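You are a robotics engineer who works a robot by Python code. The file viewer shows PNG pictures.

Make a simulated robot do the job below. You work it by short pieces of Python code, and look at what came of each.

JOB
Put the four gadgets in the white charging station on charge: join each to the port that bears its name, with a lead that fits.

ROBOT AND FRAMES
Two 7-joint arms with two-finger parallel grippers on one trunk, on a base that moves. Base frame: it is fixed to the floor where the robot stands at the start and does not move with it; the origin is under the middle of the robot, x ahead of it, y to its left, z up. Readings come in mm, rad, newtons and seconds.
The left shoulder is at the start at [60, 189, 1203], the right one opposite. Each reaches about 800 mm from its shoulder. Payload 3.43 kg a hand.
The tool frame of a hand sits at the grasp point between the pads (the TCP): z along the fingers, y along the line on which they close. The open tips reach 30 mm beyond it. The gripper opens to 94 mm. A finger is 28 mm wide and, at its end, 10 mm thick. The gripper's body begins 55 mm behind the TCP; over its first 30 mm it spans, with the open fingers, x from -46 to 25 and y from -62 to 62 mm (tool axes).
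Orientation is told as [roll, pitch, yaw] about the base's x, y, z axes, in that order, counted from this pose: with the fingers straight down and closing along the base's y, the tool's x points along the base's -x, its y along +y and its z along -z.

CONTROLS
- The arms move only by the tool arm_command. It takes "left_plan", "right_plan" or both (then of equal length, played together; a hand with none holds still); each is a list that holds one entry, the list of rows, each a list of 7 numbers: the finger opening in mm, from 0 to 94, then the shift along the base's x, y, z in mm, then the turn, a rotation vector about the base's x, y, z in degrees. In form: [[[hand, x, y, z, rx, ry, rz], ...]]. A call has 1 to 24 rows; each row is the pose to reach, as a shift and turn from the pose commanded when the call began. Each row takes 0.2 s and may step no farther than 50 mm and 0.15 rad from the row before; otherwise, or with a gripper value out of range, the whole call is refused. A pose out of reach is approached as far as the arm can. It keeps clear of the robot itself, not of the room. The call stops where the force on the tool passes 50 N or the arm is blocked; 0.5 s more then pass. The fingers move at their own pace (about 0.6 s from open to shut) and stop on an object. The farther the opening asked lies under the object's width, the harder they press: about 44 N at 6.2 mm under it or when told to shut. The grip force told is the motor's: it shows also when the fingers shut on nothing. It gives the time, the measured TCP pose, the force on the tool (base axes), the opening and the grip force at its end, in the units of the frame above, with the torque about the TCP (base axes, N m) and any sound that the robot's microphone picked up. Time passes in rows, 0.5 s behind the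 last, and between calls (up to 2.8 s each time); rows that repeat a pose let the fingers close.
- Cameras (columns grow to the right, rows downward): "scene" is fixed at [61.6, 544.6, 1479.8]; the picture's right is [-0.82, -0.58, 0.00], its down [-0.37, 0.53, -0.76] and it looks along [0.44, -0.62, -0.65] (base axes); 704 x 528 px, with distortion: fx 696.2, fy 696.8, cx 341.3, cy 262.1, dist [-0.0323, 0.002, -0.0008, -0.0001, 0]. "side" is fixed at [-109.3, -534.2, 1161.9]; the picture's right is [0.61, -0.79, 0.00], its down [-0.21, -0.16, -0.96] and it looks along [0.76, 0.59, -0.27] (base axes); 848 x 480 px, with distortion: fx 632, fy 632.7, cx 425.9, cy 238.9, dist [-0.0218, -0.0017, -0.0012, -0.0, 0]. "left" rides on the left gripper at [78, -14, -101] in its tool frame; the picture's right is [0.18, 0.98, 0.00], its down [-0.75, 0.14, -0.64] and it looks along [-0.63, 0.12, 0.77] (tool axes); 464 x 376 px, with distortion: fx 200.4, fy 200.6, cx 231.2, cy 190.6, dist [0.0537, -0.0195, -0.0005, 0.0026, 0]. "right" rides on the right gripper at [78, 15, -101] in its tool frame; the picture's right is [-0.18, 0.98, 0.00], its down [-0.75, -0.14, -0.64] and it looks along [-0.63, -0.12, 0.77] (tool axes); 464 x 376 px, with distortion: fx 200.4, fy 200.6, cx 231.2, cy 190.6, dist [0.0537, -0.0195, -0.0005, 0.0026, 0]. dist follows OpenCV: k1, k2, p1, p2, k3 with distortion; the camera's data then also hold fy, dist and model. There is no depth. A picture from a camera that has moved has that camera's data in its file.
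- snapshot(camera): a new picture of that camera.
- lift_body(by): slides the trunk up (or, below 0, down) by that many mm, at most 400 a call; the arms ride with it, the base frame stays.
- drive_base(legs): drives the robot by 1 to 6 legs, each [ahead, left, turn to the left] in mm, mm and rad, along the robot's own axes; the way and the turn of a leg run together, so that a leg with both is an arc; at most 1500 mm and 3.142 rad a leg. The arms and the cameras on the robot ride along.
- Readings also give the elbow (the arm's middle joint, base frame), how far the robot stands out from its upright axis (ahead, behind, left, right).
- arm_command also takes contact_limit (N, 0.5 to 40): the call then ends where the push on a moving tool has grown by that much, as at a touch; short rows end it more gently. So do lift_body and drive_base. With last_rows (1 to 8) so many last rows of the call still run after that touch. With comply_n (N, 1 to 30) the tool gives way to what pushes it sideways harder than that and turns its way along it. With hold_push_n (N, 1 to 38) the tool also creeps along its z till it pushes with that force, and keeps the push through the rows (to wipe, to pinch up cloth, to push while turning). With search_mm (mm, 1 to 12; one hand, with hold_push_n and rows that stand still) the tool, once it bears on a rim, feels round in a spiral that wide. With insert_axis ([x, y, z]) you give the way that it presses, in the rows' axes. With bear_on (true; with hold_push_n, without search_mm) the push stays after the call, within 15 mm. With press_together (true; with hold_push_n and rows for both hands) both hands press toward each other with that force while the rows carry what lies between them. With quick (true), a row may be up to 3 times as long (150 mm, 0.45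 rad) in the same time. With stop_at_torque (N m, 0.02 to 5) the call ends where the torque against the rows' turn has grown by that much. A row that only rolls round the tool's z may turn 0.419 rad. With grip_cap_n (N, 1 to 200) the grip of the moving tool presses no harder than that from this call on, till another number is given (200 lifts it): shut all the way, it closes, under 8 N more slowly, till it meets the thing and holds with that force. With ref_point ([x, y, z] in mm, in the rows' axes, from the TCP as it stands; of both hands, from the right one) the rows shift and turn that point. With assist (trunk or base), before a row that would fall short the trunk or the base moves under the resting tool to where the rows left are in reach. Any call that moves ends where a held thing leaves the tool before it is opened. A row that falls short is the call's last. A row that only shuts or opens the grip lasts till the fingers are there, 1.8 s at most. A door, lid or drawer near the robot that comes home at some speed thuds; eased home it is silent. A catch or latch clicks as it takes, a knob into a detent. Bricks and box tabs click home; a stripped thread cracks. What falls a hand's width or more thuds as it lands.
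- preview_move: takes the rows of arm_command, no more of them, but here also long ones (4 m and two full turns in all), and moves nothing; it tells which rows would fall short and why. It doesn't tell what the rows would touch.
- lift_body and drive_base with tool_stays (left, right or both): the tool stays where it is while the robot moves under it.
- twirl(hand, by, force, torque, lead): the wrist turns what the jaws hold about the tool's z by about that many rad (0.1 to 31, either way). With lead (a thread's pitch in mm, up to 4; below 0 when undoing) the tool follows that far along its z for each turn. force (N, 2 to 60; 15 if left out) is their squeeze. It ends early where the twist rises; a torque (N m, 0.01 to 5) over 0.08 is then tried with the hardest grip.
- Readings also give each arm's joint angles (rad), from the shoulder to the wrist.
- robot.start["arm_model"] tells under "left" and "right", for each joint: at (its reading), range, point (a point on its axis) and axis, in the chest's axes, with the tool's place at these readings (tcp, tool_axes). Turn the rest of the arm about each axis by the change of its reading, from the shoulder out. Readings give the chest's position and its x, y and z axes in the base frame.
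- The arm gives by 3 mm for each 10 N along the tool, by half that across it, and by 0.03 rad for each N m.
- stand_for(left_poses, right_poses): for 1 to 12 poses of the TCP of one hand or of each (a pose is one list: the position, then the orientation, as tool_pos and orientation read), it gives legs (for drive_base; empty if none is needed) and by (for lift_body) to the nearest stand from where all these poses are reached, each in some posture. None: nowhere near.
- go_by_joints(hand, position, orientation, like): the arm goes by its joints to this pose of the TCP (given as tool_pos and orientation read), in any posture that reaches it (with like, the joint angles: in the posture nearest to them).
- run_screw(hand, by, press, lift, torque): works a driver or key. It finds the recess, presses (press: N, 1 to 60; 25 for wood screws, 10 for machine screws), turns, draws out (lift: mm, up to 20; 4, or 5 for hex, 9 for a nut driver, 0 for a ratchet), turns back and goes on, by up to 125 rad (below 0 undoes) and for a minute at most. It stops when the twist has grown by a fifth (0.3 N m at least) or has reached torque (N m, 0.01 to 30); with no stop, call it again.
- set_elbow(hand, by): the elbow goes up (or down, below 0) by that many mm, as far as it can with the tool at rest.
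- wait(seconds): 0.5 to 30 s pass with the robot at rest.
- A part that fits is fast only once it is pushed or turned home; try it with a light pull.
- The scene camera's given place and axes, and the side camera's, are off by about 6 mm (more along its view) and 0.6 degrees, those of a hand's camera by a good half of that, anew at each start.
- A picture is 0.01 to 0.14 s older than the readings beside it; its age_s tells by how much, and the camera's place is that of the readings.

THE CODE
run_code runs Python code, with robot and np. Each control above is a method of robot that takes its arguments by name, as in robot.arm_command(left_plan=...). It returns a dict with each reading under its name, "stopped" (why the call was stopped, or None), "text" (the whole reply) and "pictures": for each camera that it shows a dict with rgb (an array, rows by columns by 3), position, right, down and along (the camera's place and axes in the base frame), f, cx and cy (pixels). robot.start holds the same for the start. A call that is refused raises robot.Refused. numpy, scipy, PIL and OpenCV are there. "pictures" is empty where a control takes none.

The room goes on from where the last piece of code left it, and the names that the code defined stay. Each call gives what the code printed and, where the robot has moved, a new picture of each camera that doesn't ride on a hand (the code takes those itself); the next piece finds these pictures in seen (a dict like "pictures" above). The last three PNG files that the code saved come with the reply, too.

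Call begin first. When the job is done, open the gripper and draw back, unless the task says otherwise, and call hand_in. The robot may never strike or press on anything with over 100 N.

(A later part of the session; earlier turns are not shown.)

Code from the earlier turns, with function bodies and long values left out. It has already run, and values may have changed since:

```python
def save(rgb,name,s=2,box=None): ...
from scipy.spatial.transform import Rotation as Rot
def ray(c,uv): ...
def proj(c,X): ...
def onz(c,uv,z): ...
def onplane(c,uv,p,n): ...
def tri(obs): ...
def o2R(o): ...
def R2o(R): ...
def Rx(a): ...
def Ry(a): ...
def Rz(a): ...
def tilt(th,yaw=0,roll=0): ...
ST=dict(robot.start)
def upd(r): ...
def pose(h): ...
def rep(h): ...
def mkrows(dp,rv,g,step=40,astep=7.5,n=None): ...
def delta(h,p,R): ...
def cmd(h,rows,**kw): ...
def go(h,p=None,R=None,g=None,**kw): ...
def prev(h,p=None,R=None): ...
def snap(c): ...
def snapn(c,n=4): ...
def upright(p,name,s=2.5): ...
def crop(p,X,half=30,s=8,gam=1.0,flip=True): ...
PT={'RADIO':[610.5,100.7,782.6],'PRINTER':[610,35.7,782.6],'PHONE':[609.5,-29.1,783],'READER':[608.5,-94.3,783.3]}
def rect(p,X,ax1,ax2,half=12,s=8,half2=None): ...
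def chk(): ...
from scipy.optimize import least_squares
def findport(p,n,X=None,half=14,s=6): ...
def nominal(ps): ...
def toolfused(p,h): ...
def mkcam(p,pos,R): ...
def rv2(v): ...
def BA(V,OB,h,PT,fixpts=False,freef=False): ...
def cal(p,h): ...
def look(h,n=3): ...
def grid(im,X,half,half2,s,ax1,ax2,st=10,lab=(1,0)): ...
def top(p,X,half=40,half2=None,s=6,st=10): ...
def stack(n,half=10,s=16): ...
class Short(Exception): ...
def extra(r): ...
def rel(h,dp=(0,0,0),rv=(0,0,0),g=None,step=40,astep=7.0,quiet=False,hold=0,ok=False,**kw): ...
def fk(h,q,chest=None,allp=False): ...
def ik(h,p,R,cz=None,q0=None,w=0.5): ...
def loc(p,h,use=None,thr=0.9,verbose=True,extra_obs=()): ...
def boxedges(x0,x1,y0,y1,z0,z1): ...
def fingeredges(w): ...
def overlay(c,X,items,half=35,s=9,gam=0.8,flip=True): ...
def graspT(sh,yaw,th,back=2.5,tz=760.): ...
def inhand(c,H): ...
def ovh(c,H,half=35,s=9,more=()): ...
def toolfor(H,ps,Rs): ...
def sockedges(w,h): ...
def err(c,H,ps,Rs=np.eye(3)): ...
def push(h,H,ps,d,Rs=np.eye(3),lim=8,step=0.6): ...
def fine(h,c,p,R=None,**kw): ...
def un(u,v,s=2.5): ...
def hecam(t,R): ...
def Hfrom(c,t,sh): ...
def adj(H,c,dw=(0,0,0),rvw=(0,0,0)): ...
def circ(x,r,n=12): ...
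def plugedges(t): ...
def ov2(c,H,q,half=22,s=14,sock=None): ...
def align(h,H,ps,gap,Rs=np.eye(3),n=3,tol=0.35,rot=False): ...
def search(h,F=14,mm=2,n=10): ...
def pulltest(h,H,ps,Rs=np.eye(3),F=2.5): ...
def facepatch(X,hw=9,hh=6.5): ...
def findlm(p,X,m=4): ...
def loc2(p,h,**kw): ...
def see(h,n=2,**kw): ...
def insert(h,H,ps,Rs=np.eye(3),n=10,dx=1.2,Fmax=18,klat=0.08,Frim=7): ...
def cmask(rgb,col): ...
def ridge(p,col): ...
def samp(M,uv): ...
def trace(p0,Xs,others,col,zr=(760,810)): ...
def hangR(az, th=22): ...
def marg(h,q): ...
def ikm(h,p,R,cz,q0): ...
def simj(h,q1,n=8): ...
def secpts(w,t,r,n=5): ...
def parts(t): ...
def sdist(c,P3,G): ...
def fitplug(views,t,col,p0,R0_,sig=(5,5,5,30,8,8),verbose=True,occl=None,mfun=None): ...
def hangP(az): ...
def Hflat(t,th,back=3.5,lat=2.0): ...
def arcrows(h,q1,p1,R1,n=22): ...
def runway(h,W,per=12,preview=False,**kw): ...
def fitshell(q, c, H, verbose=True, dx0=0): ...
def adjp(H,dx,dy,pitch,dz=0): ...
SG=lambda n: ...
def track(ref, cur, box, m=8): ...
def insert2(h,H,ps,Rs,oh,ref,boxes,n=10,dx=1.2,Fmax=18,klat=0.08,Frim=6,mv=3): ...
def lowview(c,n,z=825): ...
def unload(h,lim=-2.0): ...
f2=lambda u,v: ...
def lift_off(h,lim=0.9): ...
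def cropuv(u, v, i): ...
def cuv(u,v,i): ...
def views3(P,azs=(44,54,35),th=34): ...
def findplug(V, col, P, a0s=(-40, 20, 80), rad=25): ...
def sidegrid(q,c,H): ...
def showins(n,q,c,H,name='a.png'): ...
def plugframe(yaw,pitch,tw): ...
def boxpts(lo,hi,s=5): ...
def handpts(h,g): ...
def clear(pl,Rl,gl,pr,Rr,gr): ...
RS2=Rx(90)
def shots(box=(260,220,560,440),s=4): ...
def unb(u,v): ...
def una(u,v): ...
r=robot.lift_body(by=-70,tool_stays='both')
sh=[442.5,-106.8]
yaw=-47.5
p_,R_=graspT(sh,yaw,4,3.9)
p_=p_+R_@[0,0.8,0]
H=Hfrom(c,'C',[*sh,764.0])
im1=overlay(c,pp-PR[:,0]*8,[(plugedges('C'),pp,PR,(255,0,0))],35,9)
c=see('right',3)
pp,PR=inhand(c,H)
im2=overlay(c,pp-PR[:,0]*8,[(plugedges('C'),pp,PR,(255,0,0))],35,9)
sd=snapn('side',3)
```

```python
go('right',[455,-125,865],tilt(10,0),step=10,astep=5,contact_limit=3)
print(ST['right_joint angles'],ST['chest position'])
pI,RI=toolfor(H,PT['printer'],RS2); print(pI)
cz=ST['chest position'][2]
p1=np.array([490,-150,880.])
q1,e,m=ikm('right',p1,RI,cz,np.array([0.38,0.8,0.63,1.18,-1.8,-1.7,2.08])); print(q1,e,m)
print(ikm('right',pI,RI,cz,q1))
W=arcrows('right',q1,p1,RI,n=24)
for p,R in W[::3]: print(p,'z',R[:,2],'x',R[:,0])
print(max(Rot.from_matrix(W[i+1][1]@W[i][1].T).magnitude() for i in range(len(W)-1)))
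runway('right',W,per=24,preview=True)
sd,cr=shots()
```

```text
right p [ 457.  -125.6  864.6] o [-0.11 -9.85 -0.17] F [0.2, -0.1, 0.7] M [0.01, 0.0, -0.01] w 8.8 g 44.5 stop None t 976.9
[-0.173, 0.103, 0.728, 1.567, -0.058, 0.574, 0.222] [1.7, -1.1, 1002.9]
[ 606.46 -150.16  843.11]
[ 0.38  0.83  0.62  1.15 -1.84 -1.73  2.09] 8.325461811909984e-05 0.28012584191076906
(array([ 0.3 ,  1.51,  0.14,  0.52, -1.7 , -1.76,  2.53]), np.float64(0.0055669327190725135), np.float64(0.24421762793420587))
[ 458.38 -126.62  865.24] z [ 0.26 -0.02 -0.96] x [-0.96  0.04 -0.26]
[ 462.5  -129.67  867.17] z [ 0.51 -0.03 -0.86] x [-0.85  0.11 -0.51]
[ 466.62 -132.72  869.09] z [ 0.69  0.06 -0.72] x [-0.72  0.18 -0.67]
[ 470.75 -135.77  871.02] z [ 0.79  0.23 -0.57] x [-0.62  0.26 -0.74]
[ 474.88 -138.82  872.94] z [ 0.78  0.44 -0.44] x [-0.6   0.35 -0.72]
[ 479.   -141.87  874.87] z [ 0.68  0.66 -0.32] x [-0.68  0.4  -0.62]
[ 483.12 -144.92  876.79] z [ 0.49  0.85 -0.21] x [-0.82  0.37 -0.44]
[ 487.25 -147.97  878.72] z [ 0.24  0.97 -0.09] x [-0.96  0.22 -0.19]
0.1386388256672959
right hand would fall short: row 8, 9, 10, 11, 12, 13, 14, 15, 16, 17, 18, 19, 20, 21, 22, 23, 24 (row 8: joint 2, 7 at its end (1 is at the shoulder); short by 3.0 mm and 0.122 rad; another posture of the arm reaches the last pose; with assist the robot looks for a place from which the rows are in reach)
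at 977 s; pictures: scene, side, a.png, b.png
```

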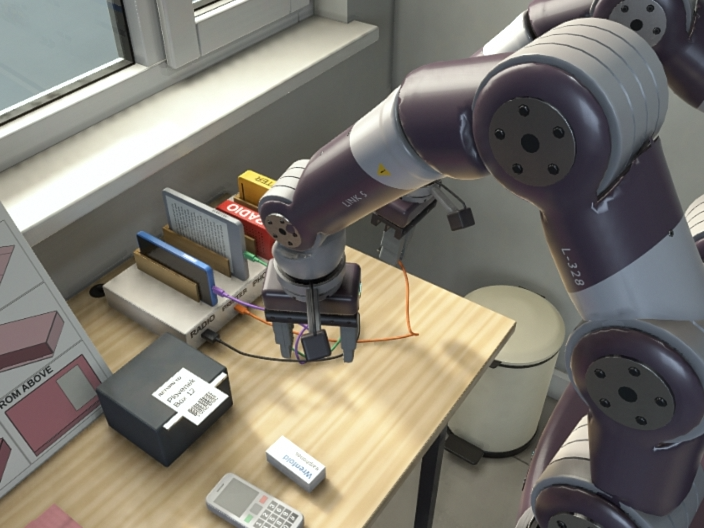

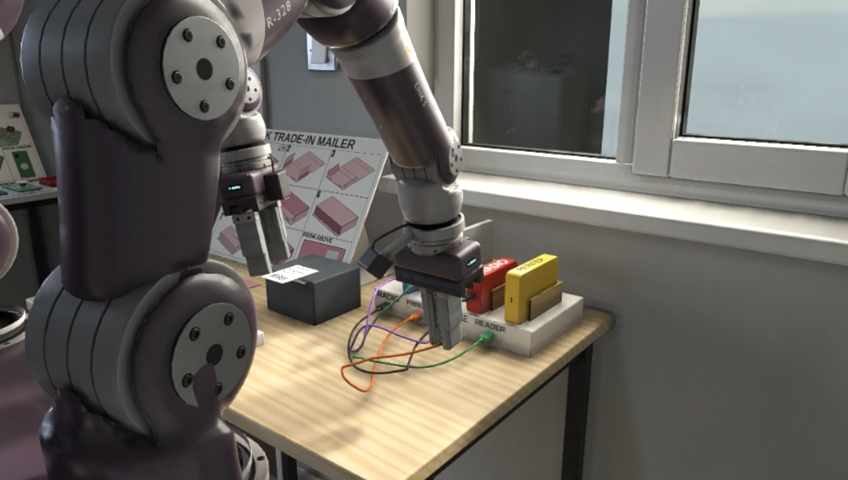

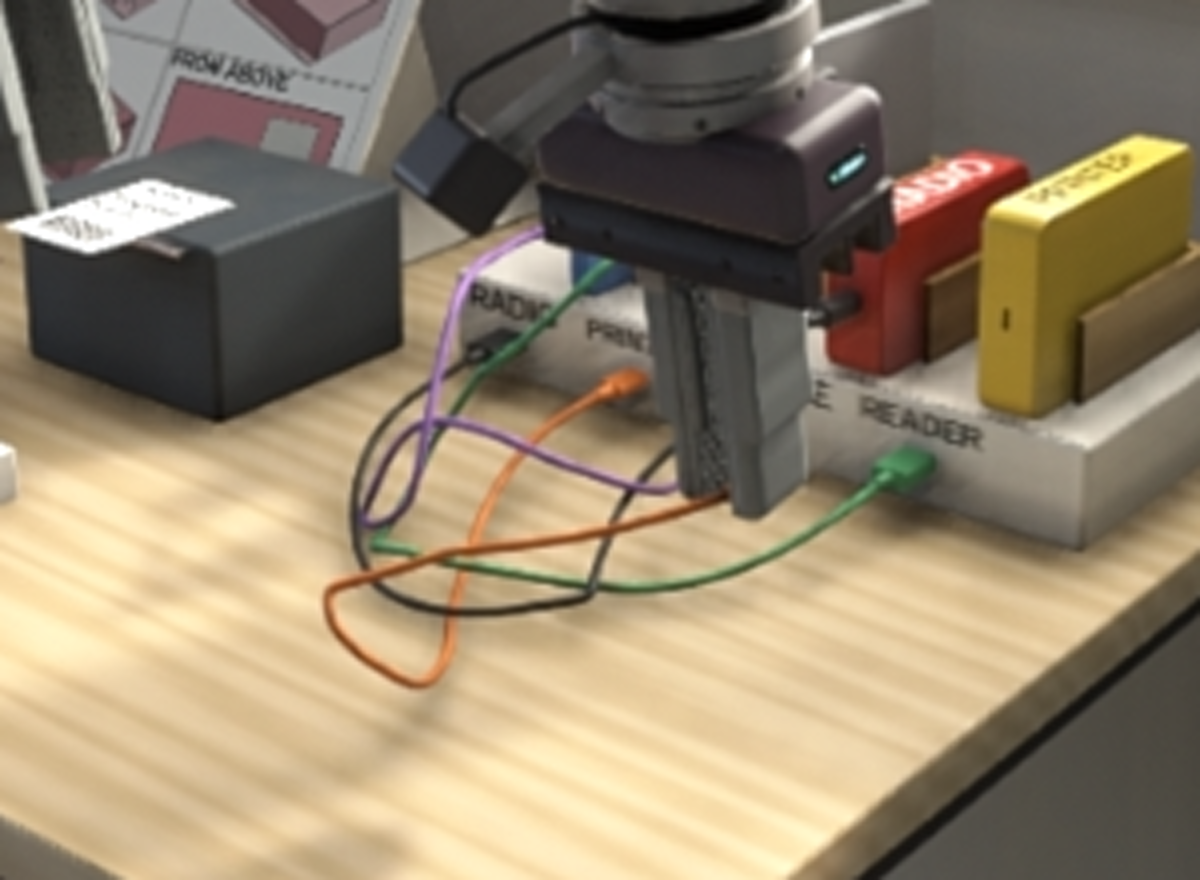

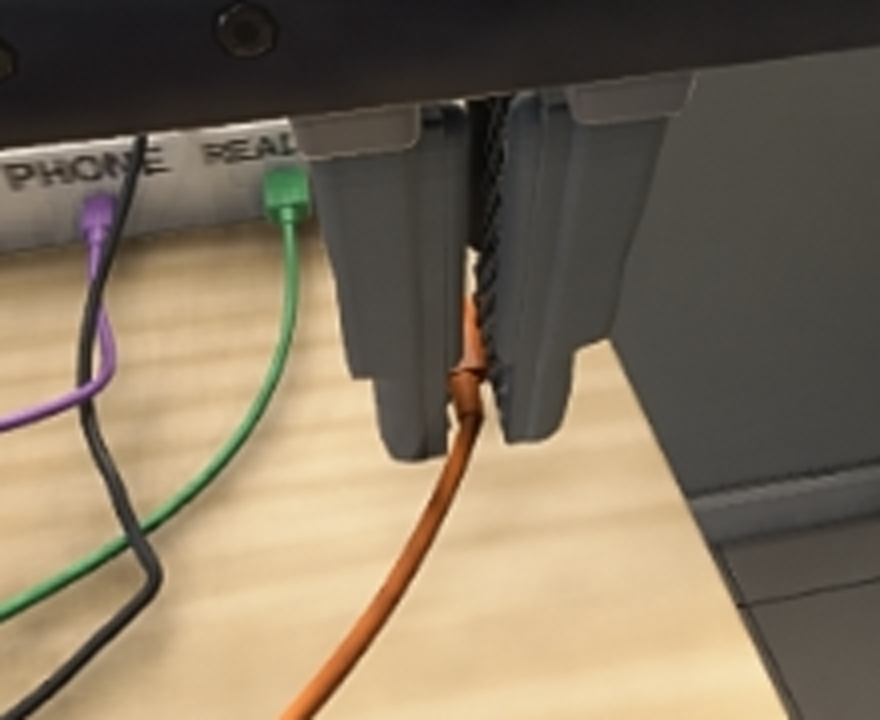

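```python
def interp(pa,Ra,pb,Rb,n):
    rv=Rot.from_matrix(Rb@Ra.T).as_rotvec(degrees=True)
    return [(np.array(pa)+(np.array(pb)-np.array(pa))*t, rv2(rv*t)@Ra) for t in np.linspace(0,1,n+1)[1:]]
def trackq(h,W,cz):
    q=np.array(ST[h+'_joint angles']); out=[]
    for p,R in W:
        q,e,m=ikm(h,p,R,cz,q); out.append((q,e,m))
    return out
p0,R0c=pose('right')
for name,pa,Ra in [('A',[520,-140,880],tilt(55,0)),('B',[530,-150,860],tilt(50,10)),('C',[530,-150,860],tilt(60,15)),('D',[530,-160,850],tilt(45,0))]:
    W=interp(p0,R0c,pa,Ra,8)+interp(pa,Ra,[510,-150,870],RI,16)
    print(name); 
    for q,e,m in trackq('right',W,cz)[1::3]: print('   ',q,'%.3f %.2f'%(e,m))
    runway('right',W,per=24,preview=True)
```

```text
A
    [-0.18  0.05  0.76  1.65 -0.21  0.33  0.37] 0.000 0.36
    [-0.18  0.01  0.81  1.76 -2.26  0.14  2.41] 0.000 0.32
    [-0.17  0.    0.94  1.76 -2.86  0.53  3.  ] 0.003 0.00
    [ 0.02 -0.31  1.43  1.32 -1.13 -0.32  1.23] 0.000 0.00
    [ 0.18 -0.17  1.4   1.18 -1.65 -0.68  1.76] 0.000 0.15
    [ 0.29  0.07  1.33  1.   -1.8  -1.04  1.95] 0.000 0.33
    [ 0.35  0.36  1.23  0.8  -1.84 -1.37  2.1 ] 0.000 0.43
    [ 0.36  0.67  1.1   0.62 -1.81 -1.68  2.25] 0.000 0.33
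right hand would fall short: row 9, 10, 11, 12, 13, 14, 15, 16, 17, 18, 19, 20, 21, 22, 23, 24 (row 9: joint 2, 5, 7 at its end (1 is at the shoulder); short by 1.0 mm and 0.087 rad; another posture of the arm reaches the last pose; with assist the robot looks for a place from which the rows are in reach)
B
    [-0.15  0.07  0.76  1.63 -0.09  0.34  0.19] 0.000 0.39
    [-0.1   0.06  0.8   1.71 -0.33 -0.04  0.33] 0.000 0.37
    [-0.04  0.12  0.86  1.73 -0.24 -0.44  0.13] 0.000 0.43
    [ 0.11  0.16  0.82  1.65 -1.16 -0.5   1.04] 0.000 0.47
    [ 0.23  0.27  0.79  1.53 -1.61 -0.77  1.52] 0.000 0.58
    [ 0.31  0.43  0.76  1.37 -1.79 -1.08  1.76] 0.000 0.75
    [ 0.35  0.62  0.71  1.21 -1.85 -1.37  1.94] 0.000 0.64
    [ 0.36  0.83  0.66  1.05 -1.84 -1.65  2.1 ] 0.000 0.36
every row is in reach
C
    [-0.15  0.05  0.77  1.66 -0.05  0.27  0.14] 0.000 0.37
    [-0.07  0.04  0.84  1.77 -0.35 -0.23  0.29] 0.000 0.36
    [ 0.02  0.15  0.9   1.76 -0.36 -0.74  0.13] 0.000 0.47
    [ 0.15  0.18  0.86  1.68 -0.99 -0.7   0.76] 0.000 0.50
    [ 0.25  0.29  0.82  1.55 -1.46 -0.86  1.29] 0.000 0.60
    [ 0.32  0.44  0.78  1.38 -1.71 -1.12  1.63] 0.000 0.76
    [ 0.35  0.63  0.72  1.21 -1.82 -1.39  1.88] 0.000 0.62
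    [ 0.36  0.83  0.66  1.05 -1.83 -1.65  2.09] 0.000 0.35
every row is in reach
D
    [-0.16  0.09  0.75  1.61 -0.15  0.37  0.29] 0.000 0.40
    [-0.13  0.09  0.8   1.67 -1.09  0.08  1.2 ] 0.000 0.40
    [-0.09 -0.01  1.09  1.51 -2.86  0.24  2.94] 0.006 0.00
    [ 0.07  0.01  1.06  1.46 -1.36 -0.33  1.4 ] 0.000 0.33
    [ 0.21  0.13  1.03  1.35 -1.74 -0.69  1.78] 0.000 0.44
    [ 0.3   0.3   0.99  1.2  -1.85 -1.04  1.93] 0.000 0.62
    [ 0.35  0.52  0.93  1.03 -1.87 -1.36  2.05] 0.000 0.65
    [ 0.36  0.75  0.85  0.87 -1.83 -1.66  2.17] 0.000 0.35
right hand would fall short: row 8 (row 8: joint 2 at its end (1 is at the shoulder); short by 3.0 mm and 0.035 rad; another posture of the arm reaches the last pose; with assist the robot looks for a place from which the rows are in reach)
at 977 s; pictures: scene, side
```

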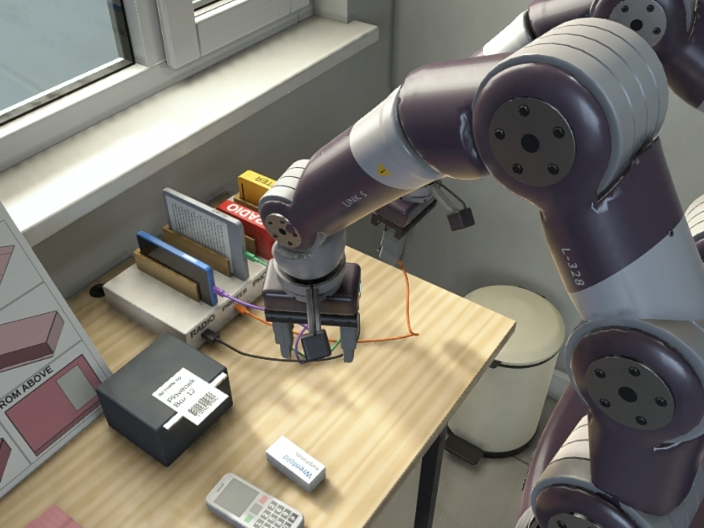

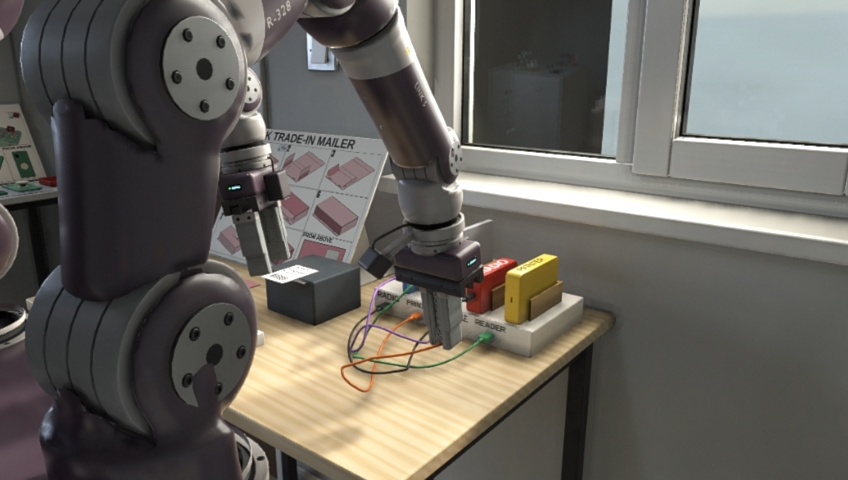

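```python
pa,Ra=np.array([530,-150,872.]),tilt(58,14)
W1=interp(p0,R0c,pa,Ra,12); W2=interp(pa,Ra,[510,-150,870],RI,18)
HP=handpts('right',9)
for p,R in (W1+W2)[::3]:
    X=p+HP@R.T; print('minz %.0f maxx %.0f maxy %.0f'%(X[:,2].min(),X[:,0].max(),X[:,1].max()))
runway('right',W1,per=12,preview=True)
runway('right',W1,per=6,contact_limit=4)
sd,cr=shots()
```

```text
minz 833 maxx 496 maxy -80
minz 834 maxx 508 maxy -87
minz 836 maxx 531 maxy -95
minz 840 maxx 553 maxy -104
minz 833 maxx 566 maxy -116
minz 837 maxx 561 maxy -118
minz 835 maxx 556 maxy -114
minz 836 maxx 549 maxy -112
minz 836 maxx 549 maxy -113
minz 827 maxx 552 maxy -116
every row is in reach
right p [ 492.5 -139.1  867.5] o [  1.78 -34.26   6.25] F [0.0, -0.3, -0.8] M [0.0, 0.0, 0.0] w 8.8 g 44.3 stop None t 979.0
[-0.096, -0.188, 1.14, 1.501, 0.405, 0.099, -0.415] []
right p [ 529.9 -152.6  872.8] o [ -0.11 -58.27  14.61] F [0.1, 0.2, 0.3] M [0.02, 0.03, -0.01] w 9.2 g 44.1 stop None t 981.3
[0.021, -0.269, 1.466, 1.337, 2.588, 0.456, -2.784] []
at 981 s; pictures: scene, side, a.png, b.png
```

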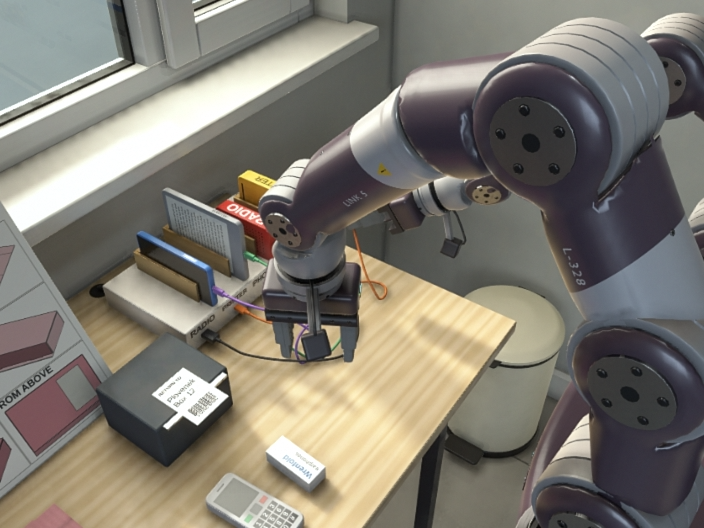

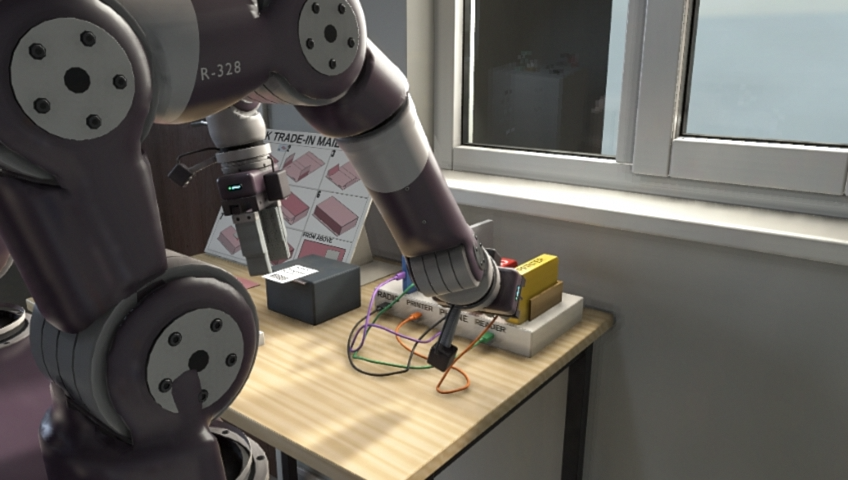

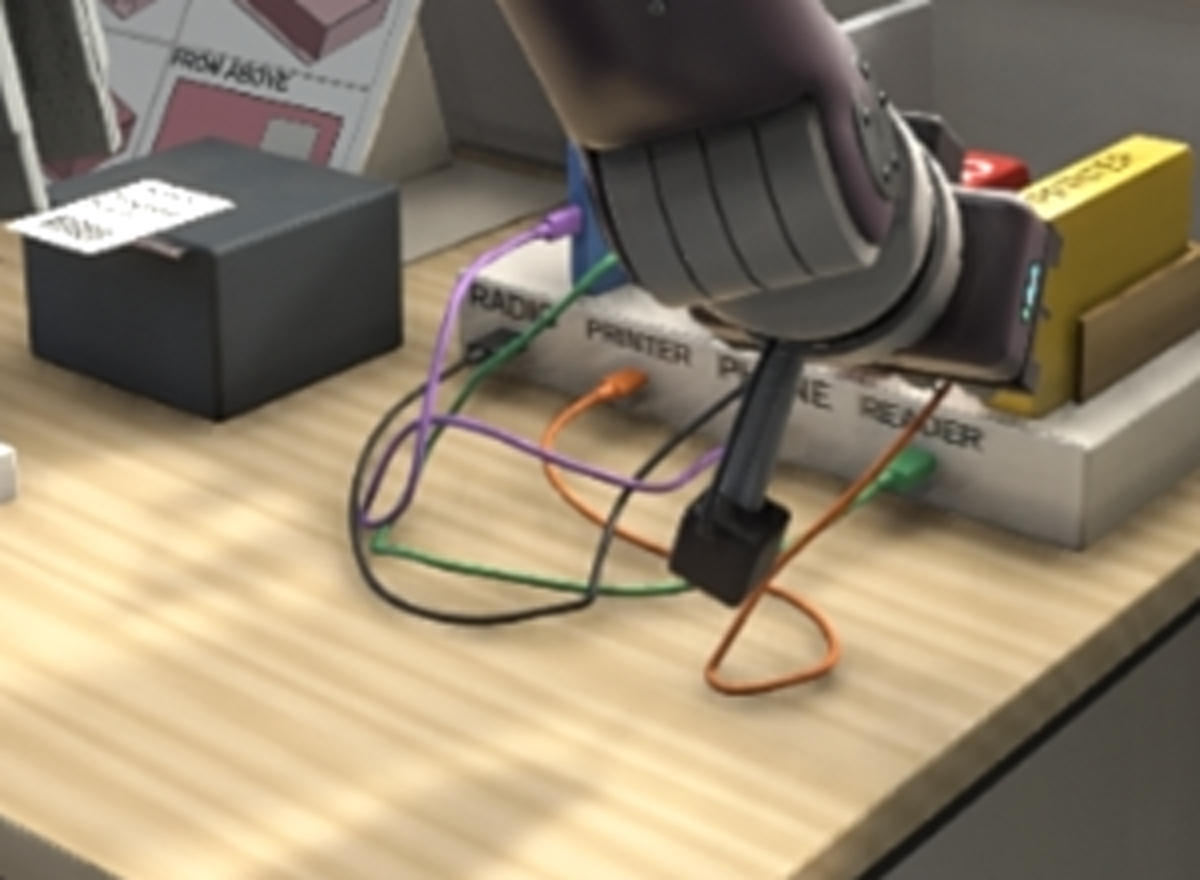

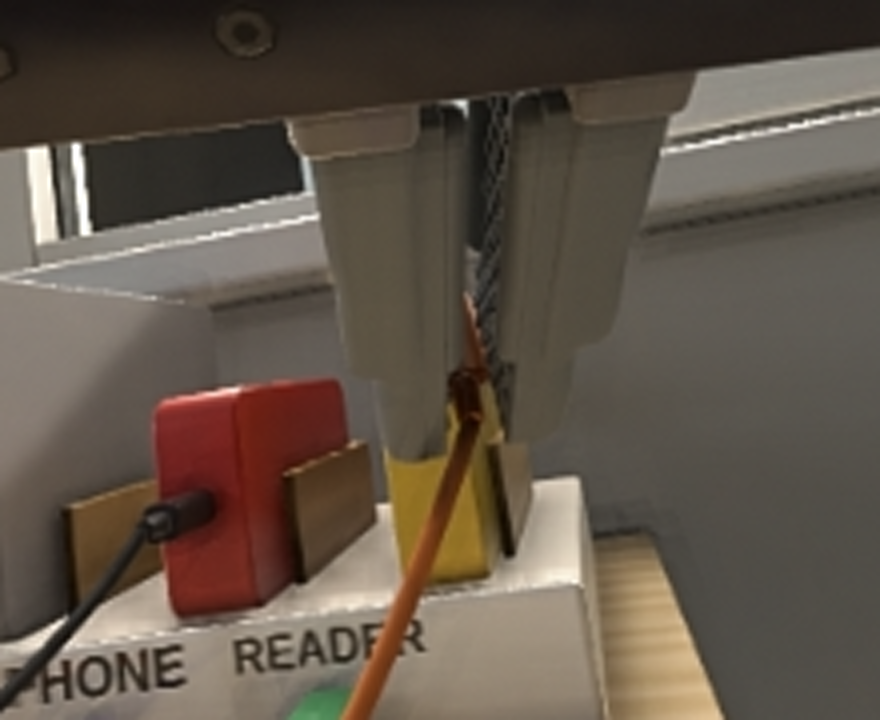

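```python
runway('right',W2,per=24,preview=True)
Wb=W1[:-1][::-1][:8]
runway('right',Wb,per=24,preview=True)
for q,e,m in trackq('right',Wb,cz): print('   ',q,'%.3f %.2f'%(e,m))
```

```text
right hand would fall short: row 10, 11, 12, 13, 14, 15, 16, 17, 18 (row 10: joint 6 at its end (1 is at the shoulder); short by 3.0 mm and 0.14 rad; another posture of the arm reaches the last pose; with assist the robot looks for a place from which the rows are in reach)
every row is in reach
    [-0.01 -0.29  1.45  1.34  2.58  0.33 -2.72] 0.000 0.02
    [-0.03 -0.31  1.44  1.34  2.48  0.23 -2.6 ] 0.000 0.00
    [-0.05 -0.31  1.41  1.34  2.27  0.14 -2.36] 0.000 0.00
    [-0.07 -0.31  1.39  1.34  1.53  0.08 -1.59] 0.000 0.00
    [-0.09 -0.31  1.37  1.32  0.48  0.12 -0.51] 0.000 0.00
    [-0.1  -0.31  1.36  1.3   0.15  0.2  -0.15] 0.000 0.01
    [-0.12 -0.29  1.34  1.27  0.04  0.3  -0.01] 0.000 0.02
    [-0.13 -0.28  1.33  1.24 -0.01  0.39  0.07] 0.000 0.04
at 981 s; pictures: scene, side
```

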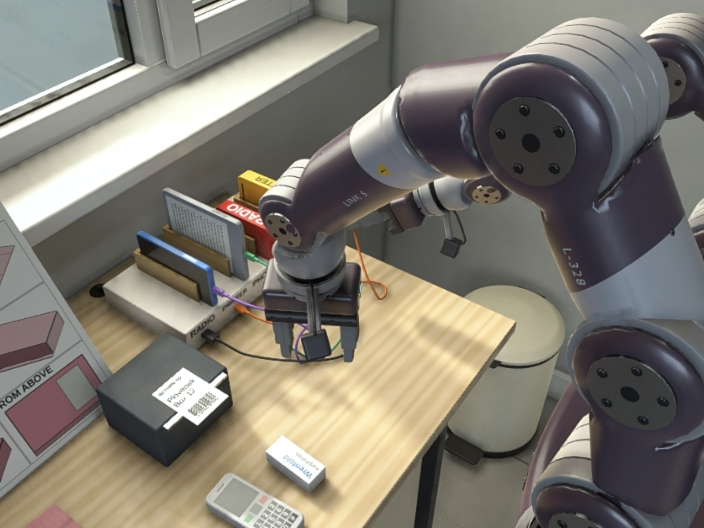

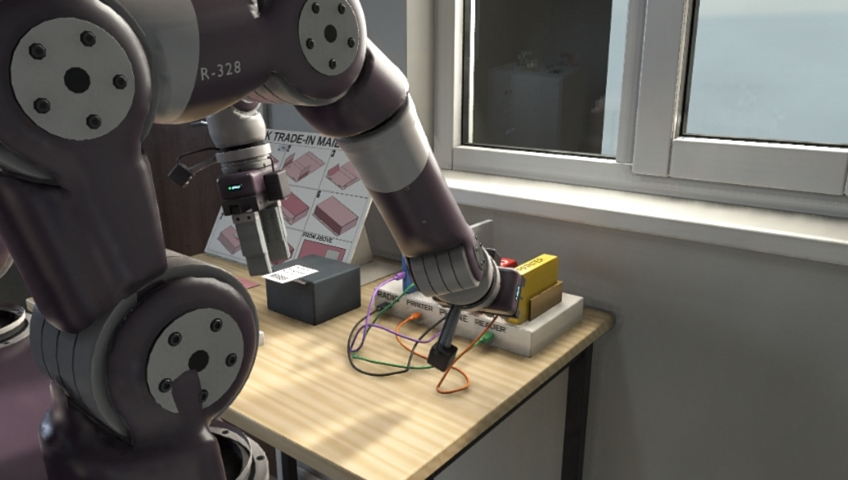

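```python
runway('right',Wb[:7],per=7,contact_limit=4)
```

```text
right p [ 486.5 -134.3  867.6] o [  1.43 -29.97   4.87] F [-1.1, 0.4, 0.5] M [-0.05, 0.0, -0.03] w 9.2 g 43.9 stop None t 983.6
[-0.124, 0.257, 0.382, 1.986, 2.361, 0.012, -2.328] []
at 984 s; pictures: scene, side
```

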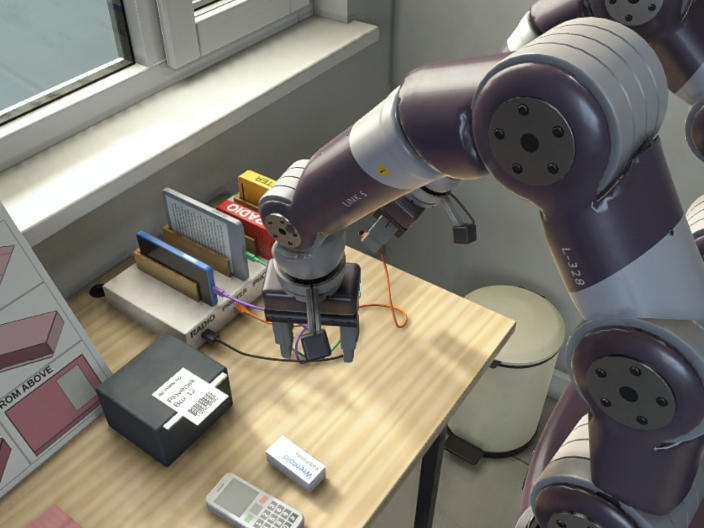

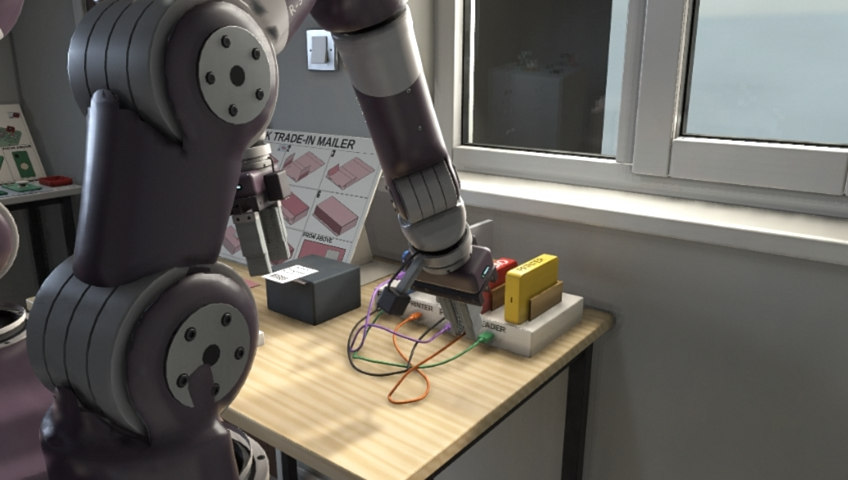

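```python
q0=np.array(ST['right_joint angles']); pc,Rc=pose('right'); pf,Rf=fk('right',q0); print(pf-pc)
qa=q0.copy(); qa[4]=-0.6; qa[6]=0.6; qa[5]=-0.22
pA,RA=fk('right',qa); pA=pA-(pf-pc)
qa2,e,m=ikm('right',[497,-135,874],RA,cz,qa); print(qa2,e,m, pA, np.degrees(R2o(RA)))
simj('right',qa2,10)
```

```text
[-1.69  0.18  2.22]
[-0.04  0.26  0.41  2.04 -0.62 -0.31  0.54] 5.931252186141375e-05 0.5296433033733252 [ 511.35 -107.55  889.2 ] [  7.62 -40.04   6.27]
  tip [ 499.73 -132.    843.88] cam [ 355.01 -148.19  915.43]
  tip [ 494.13 -142.52  839.18] cam [ 350.91 -154.76  914.43]
  tip [ 491.97 -154.28  836.74] cam [ 348.99 -161.73  913.08]
  tip [ 493.46 -165.42  836.7 ] cam [ 349.41 -168.42  911.29]
  tip [ 498.21 -174.06  838.79] cam [ 351.97 -174.09  909.08]
  tip [ 505.19 -178.64  842.43] cam [ 356.17 -178.07  906.58]
  tip [ 512.93 -178.08  846.75] cam [ 361.12 -179.78  903.99]
  tip [ 519.62 -172.04  850.79] cam [ 365.66 -178.87  901.51]
  tip [ 523.38 -160.93  853.56] cam [ 368.4  -175.41  899.34]
  tip [ 522.47 -145.94  854.23] cam [ 368.01 -169.97  897.69]
  tip [ 515.58 -128.96  852.24] cam [ 363.47 -163.67  896.77]
at 984 s; pictures: none, as the robot has not moved
```

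```python
r=robot.go_by_joints(hand='right',position=[497.,-135.,874.],orientation=[float(x) for x in R2o(RA)],like=[float(x) for x in qa2]); upd(r); print(extra(r)); rep('right'); print(ST['right_joint angles'],ST['chest position'])
p0,R0c=pose('right')
W2=interp(p0,R0c,[510,-150,870],RI,20)
for q,e,m in trackq('right',W2,ST['chest position'][2])[::2]: print('   ',q,'%.3f %.2f'%(e,m))
runway('right',W2,per=24,preview=True)
sd,cr=shots()
```

```text
Traceback (most recent call last):
  File "code200", line 1, in <module>
    r=robot.go_by_joints(hand='right',position=[497.,-135.,874.],orientation=[float(x) for x in R2o(RA)],like=[float(x) for x in qa2]); upd(r); print(extra(r)); rep('right'); print(ST['right_joint angles'],ST['chest position'])
Refused: it found no way there; nothing moved
at 984 s; pictures: scene, side
```

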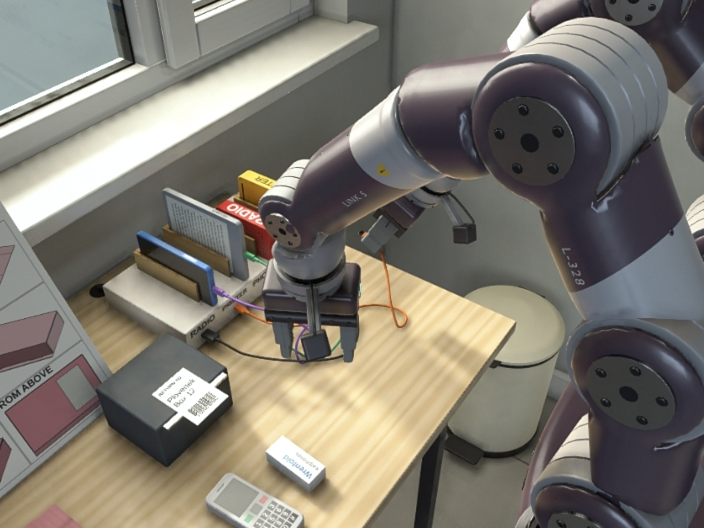

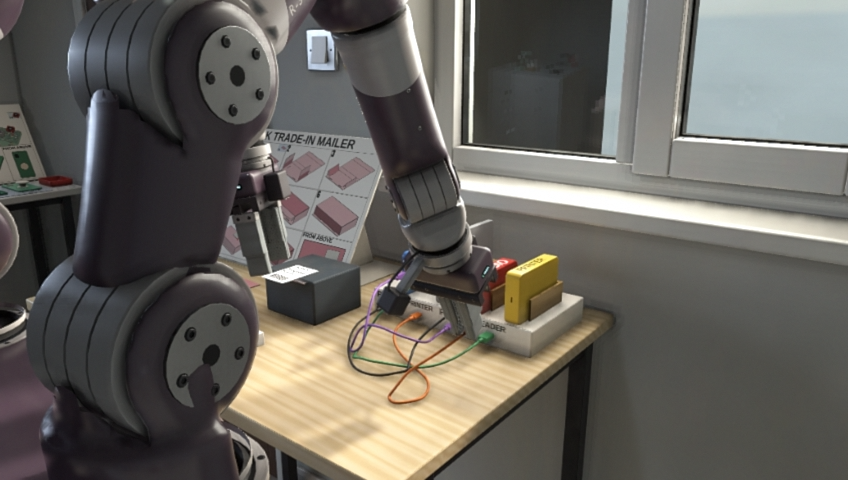

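```python
def poseq(h,p,q567,q0):
    q0=np.array(q0,float)
    def f(x):
        q=np.r_[x,q567]; return np.r_[fk(h,q)[0]-p,3*(x-q0[:4])]
    s=least_squares(f,q0[:4]); q=np.r_[s.x,q567]; return q,fk(h,q)[1]
q0=np.array(ST['right_joint angles']); pc,Rc=pose('right')
keys=[(2.36,0.012),(2.3,-0.45),(1.6,-0.55),(0.8,-0.55),(0.0,-0.55),(-0.7,-0.65)]
W=[];q=q0; ptar=np.array([505,-140,875.]); N=0
for a,b in zip(keys[:-1],keys[1:]):
    for t in (1/3,2/3,1):
        N+=1
        q5,q6=np.array(a)*(1-t)+np.array(b)*t; p=pc+(ptar-pc)*min(1,N/6)
        q,R=poseq('right',p,[q5,q6,-q5+0.03],q); W.append((p,R))
        X=p+HP@R.T; print(q,np.degrees(R2o(R)),'minz %.0f maxx %.0f maxy %.0f'%(X[:,2].min(),X[:,0].max(),X[:,1].max()))
print(max(Rot.from_matrix(W[i+1][1]@W[i][1].T).magnitude() for i in range(len(W)-1)))
runway('right',W,per=24,preview=True)
runway('right',W+interp(W[-1][0],W[-1][1],[510,-150,870],RI,9),per=24,preview=True)
```

```text
[-0.17  0.29  0.37  1.93  2.34 -0.14 -2.31] [ -4.84 -26.73   7.62] minz 834 maxx 517 maxy -82
[-0.22  0.32  0.35  1.87  2.32 -0.3  -2.29] [-11.09 -23.39   9.5 ] minz 834 maxx 520 maxy -71
[-0.27  0.36  0.34  1.8   2.3  -0.45 -2.27] [-17.37 -20.07  10.71] minz 834 maxx 521 maxy -49
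[-0.31  0.36  0.35  1.82  2.07 -0.48 -2.04] [-22.42 -22.56  12.83] minz 835 maxx 526 maxy -36
[-0.33  0.36  0.37  1.85  1.83 -0.52 -1.8 ] [-26.93 -25.78  15.34] minz 836 maxx 530 maxy -28
[-0.35  0.36  0.38  1.88  1.6  -0.55 -1.57] [-30.56 -29.61  18.1 ] minz 837 maxx 534 maxy -24
[-0.34  0.34  0.4   1.94  1.33 -0.55 -1.3 ] [-30.86 -34.25  20.23] minz 838 maxx 535 maxy -32
[-0.32  0.32  0.42  1.99  1.07 -0.55 -1.04] [-28.93 -38.89  20.96] minz 838 maxx 536 maxy -44
[-0.28  0.3   0.44  2.03  0.8  -0.55 -0.77] [-24.54 -43.24  19.74] minz 840 maxx 537 maxy -61
[-0.23  0.29  0.45  2.07  0.53 -0.55 -0.5 ] [-17.61 -46.87  16.23] minz 841 maxx 538 maxy -78
[-0.17  0.28  0.45  2.09  0.27 -0.55 -0.24] [ -8.44 -49.22  10.55] minz 843 maxx 538 maxy -88
[-0.11  0.27  0.45  2.09  0.   -0.55  0.03] [  2.04 -49.85   3.59] minz 845 maxx 539 maxy -95
[-0.05  0.28  0.46  2.1  -0.23 -0.58  0.26] [ 11.9  -49.83  -3.03] minz 843 maxx 539 maxy -100
[ 0.01  0.29  0.46  2.08 -0.47 -0.62  0.5 ] [ 21.8  -48.11  -9.43] minz 841 maxx 539 maxy -104
[ 0.07  0.31  0.45  2.06 -0.7  -0.65  0.73] [ 30.53 -44.81 -14.39] minz 840 maxx 539 maxy -109
0.12195518976068731
every row is in reach
every row is in reach
at 984 s; pictures: scene, side
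```

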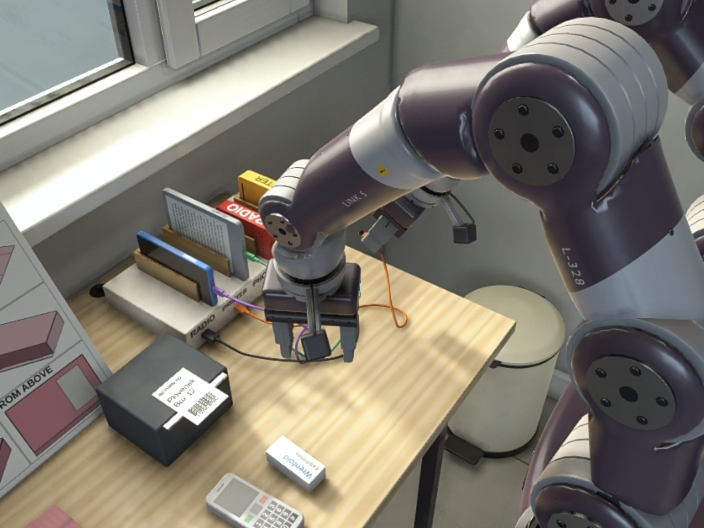

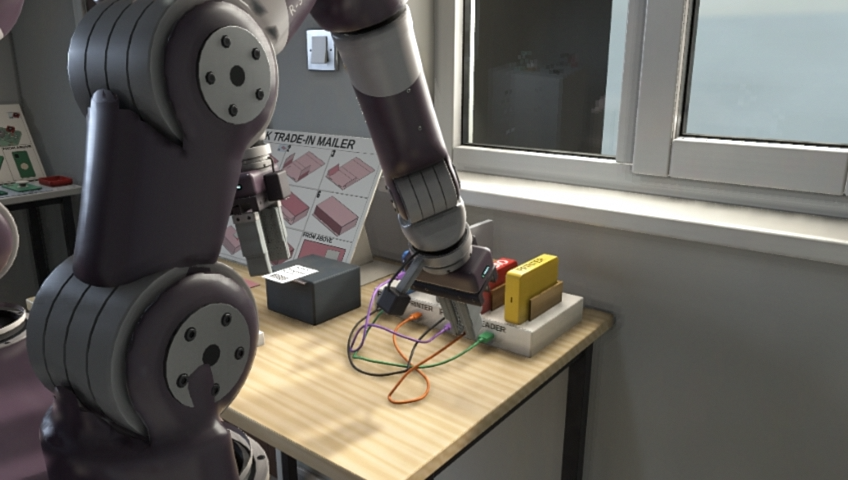

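```python
runway('right',W[:3],per=3,contact_limit=4)
if ST['right_joint angles'][5]<-0.2:
    runway('right',W[3:],per=4,contact_limit=4)
sd,cr=shots()
```

```text
right p [ 497.9 -135.8  872.3] o [-17.53 -19.94  10.43] F [0.0, -0.1, 0.6] M [0.0, -0.01, -0.02] w 9.2 g 43.7 stop None t 984.8
[-0.272, 0.361, 0.326, 1.815, 2.297, -0.456, -2.262] []
right p [ 503.5 -140.7  874.4] o [-30.6  -34.32  20.57] F [-0.3, 1.0, -0.6] M [0.03, 0.04, -0.01] w 9.2 g 43.9 stop None t 986.2
[-0.339, 0.126, 0.756, 1.728, 1.433, -0.527, -1.433] []
right p [ 503.8 -140.8  874.7] o [ -8.25 -49.16  10.89] F [-0.1, 0.1, 0.7] M [0.04, 0.0, 0.0] w 9.2 g 44.3 stop None t 987.5
[-0.166, -0.225, 1.223, 1.578, 0.408, -0.321, -0.407] []
right p [ 504.6 -140.8  873.1] o [ 30.83 -44.98 -14.27] F [-0.2, -0.7, 0.4] M [0.0, -0.06, 0.0] w 9.2 g 44.0 stop None t 989.0
[0.077, -0.024, 1.012, 1.702, -0.848, -0.562, 0.899] []
at 989 s; pictures: scene, side, a.png, b.png
```

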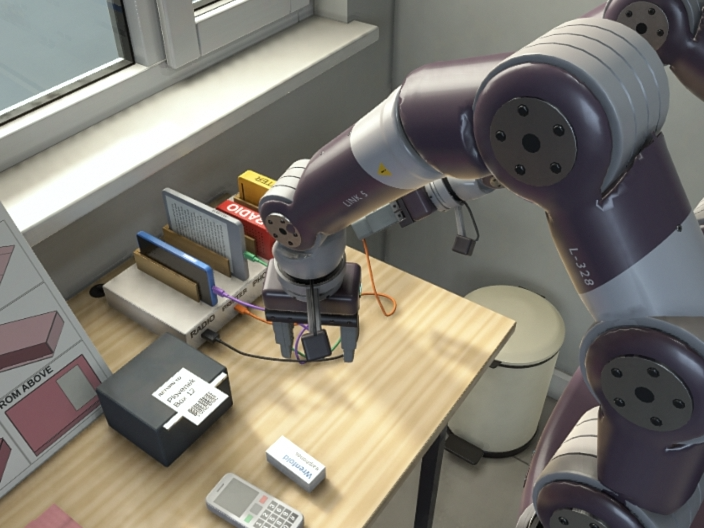

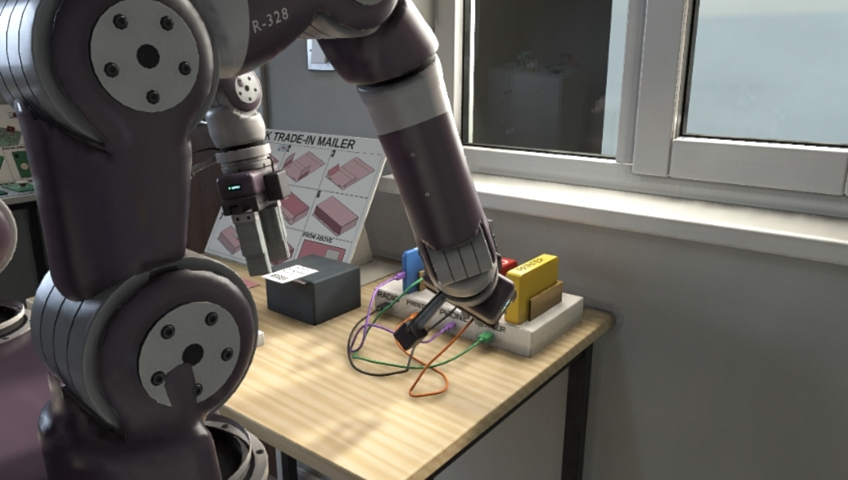

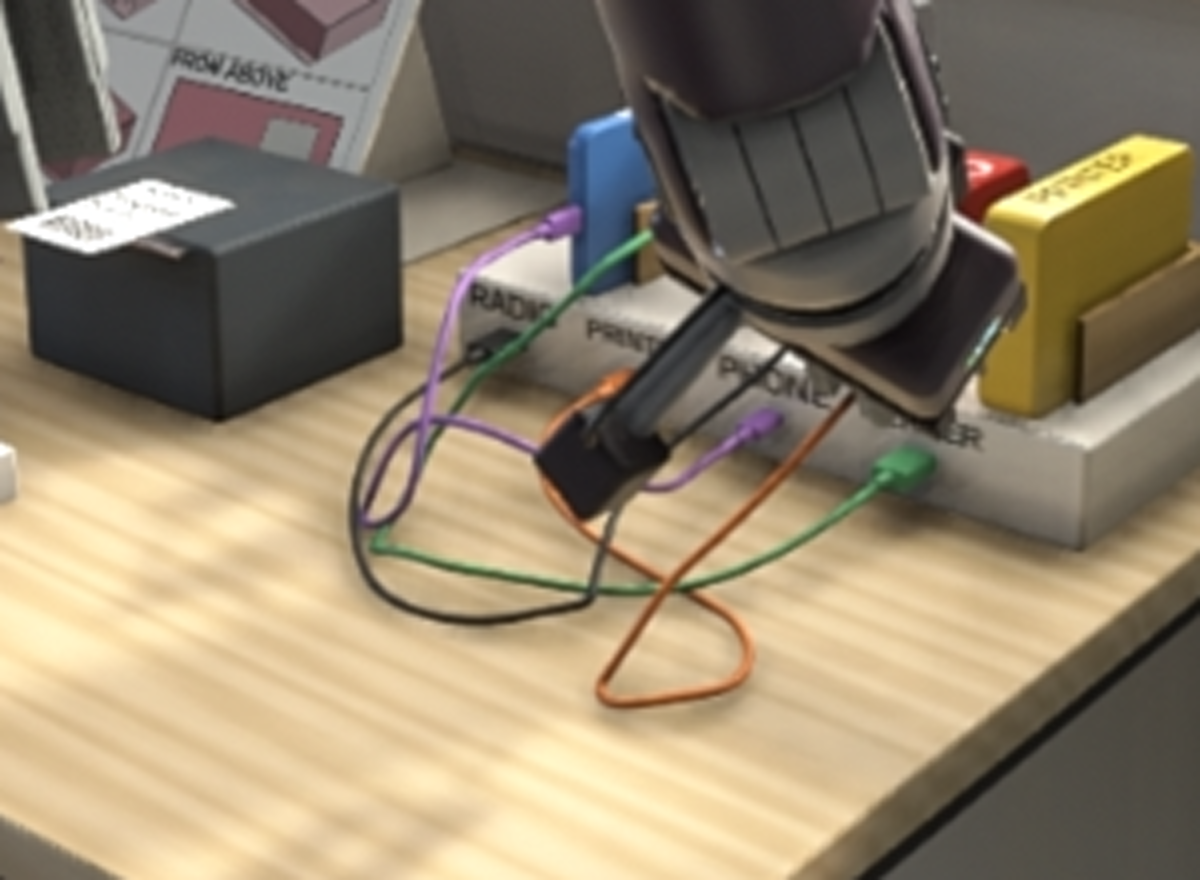

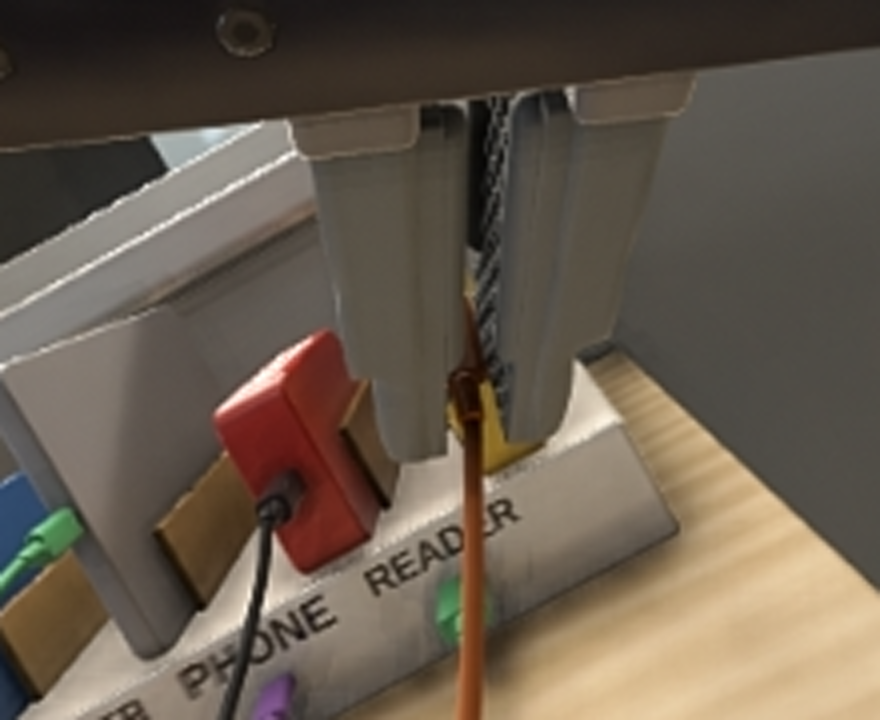

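```python
p0,R0c=pose('right')
W2=interp(p0,R0c,[520,-150,872],RI,14)
runway('right',W2,per=7,contact_limit=4)
print(ST['right_elbow'])
c=see('right',3); upright(c,'c.png')
pp,PR=inhand(c,H); print(pp,PR)
save(overlay(c,pp-PR[:,0]*8,[(plugedges('C'),pp,PR,(255,0,0))],35,9),'b.png',1)
```

```text
right p [ 512.2 -146.   874.2] o [ 61.88 -21.03 -15.07] F [-0.2, 0.2, 0.7] M [0.06, -0.01, -0.03] w 9.2 g 43.3 stop None t 991.3
[0.321, 0.496, 0.616, 1.548, -1.682, -1.11, 1.698] []
right p [ 518.5 -148.7  873.7] o [90.01  0.   -3.61] F [0.4, -0.7, -0.7] M [-0.03, 0.0, -0.05] w 9.2 g 44.2 stop None t 993.8
[0.354, 1.016, 0.41, 1.136, -1.817, -1.728, 2.128] []
[342.6, -291.7, 1078.8]
loc right tool [ 519.14 -148.69  872.7 ] [90.   -0.   -3.59] corr [0. 0. 0. 0. 0. 0.] {}
[ 539.17 -120.86  871.7 ] [[ 1. -0.  0.]
 [ 0. -0. -1.]
 [ 0.  1. -0.]]
at 994 s; pictures: scene, side, c.png, b.png
```

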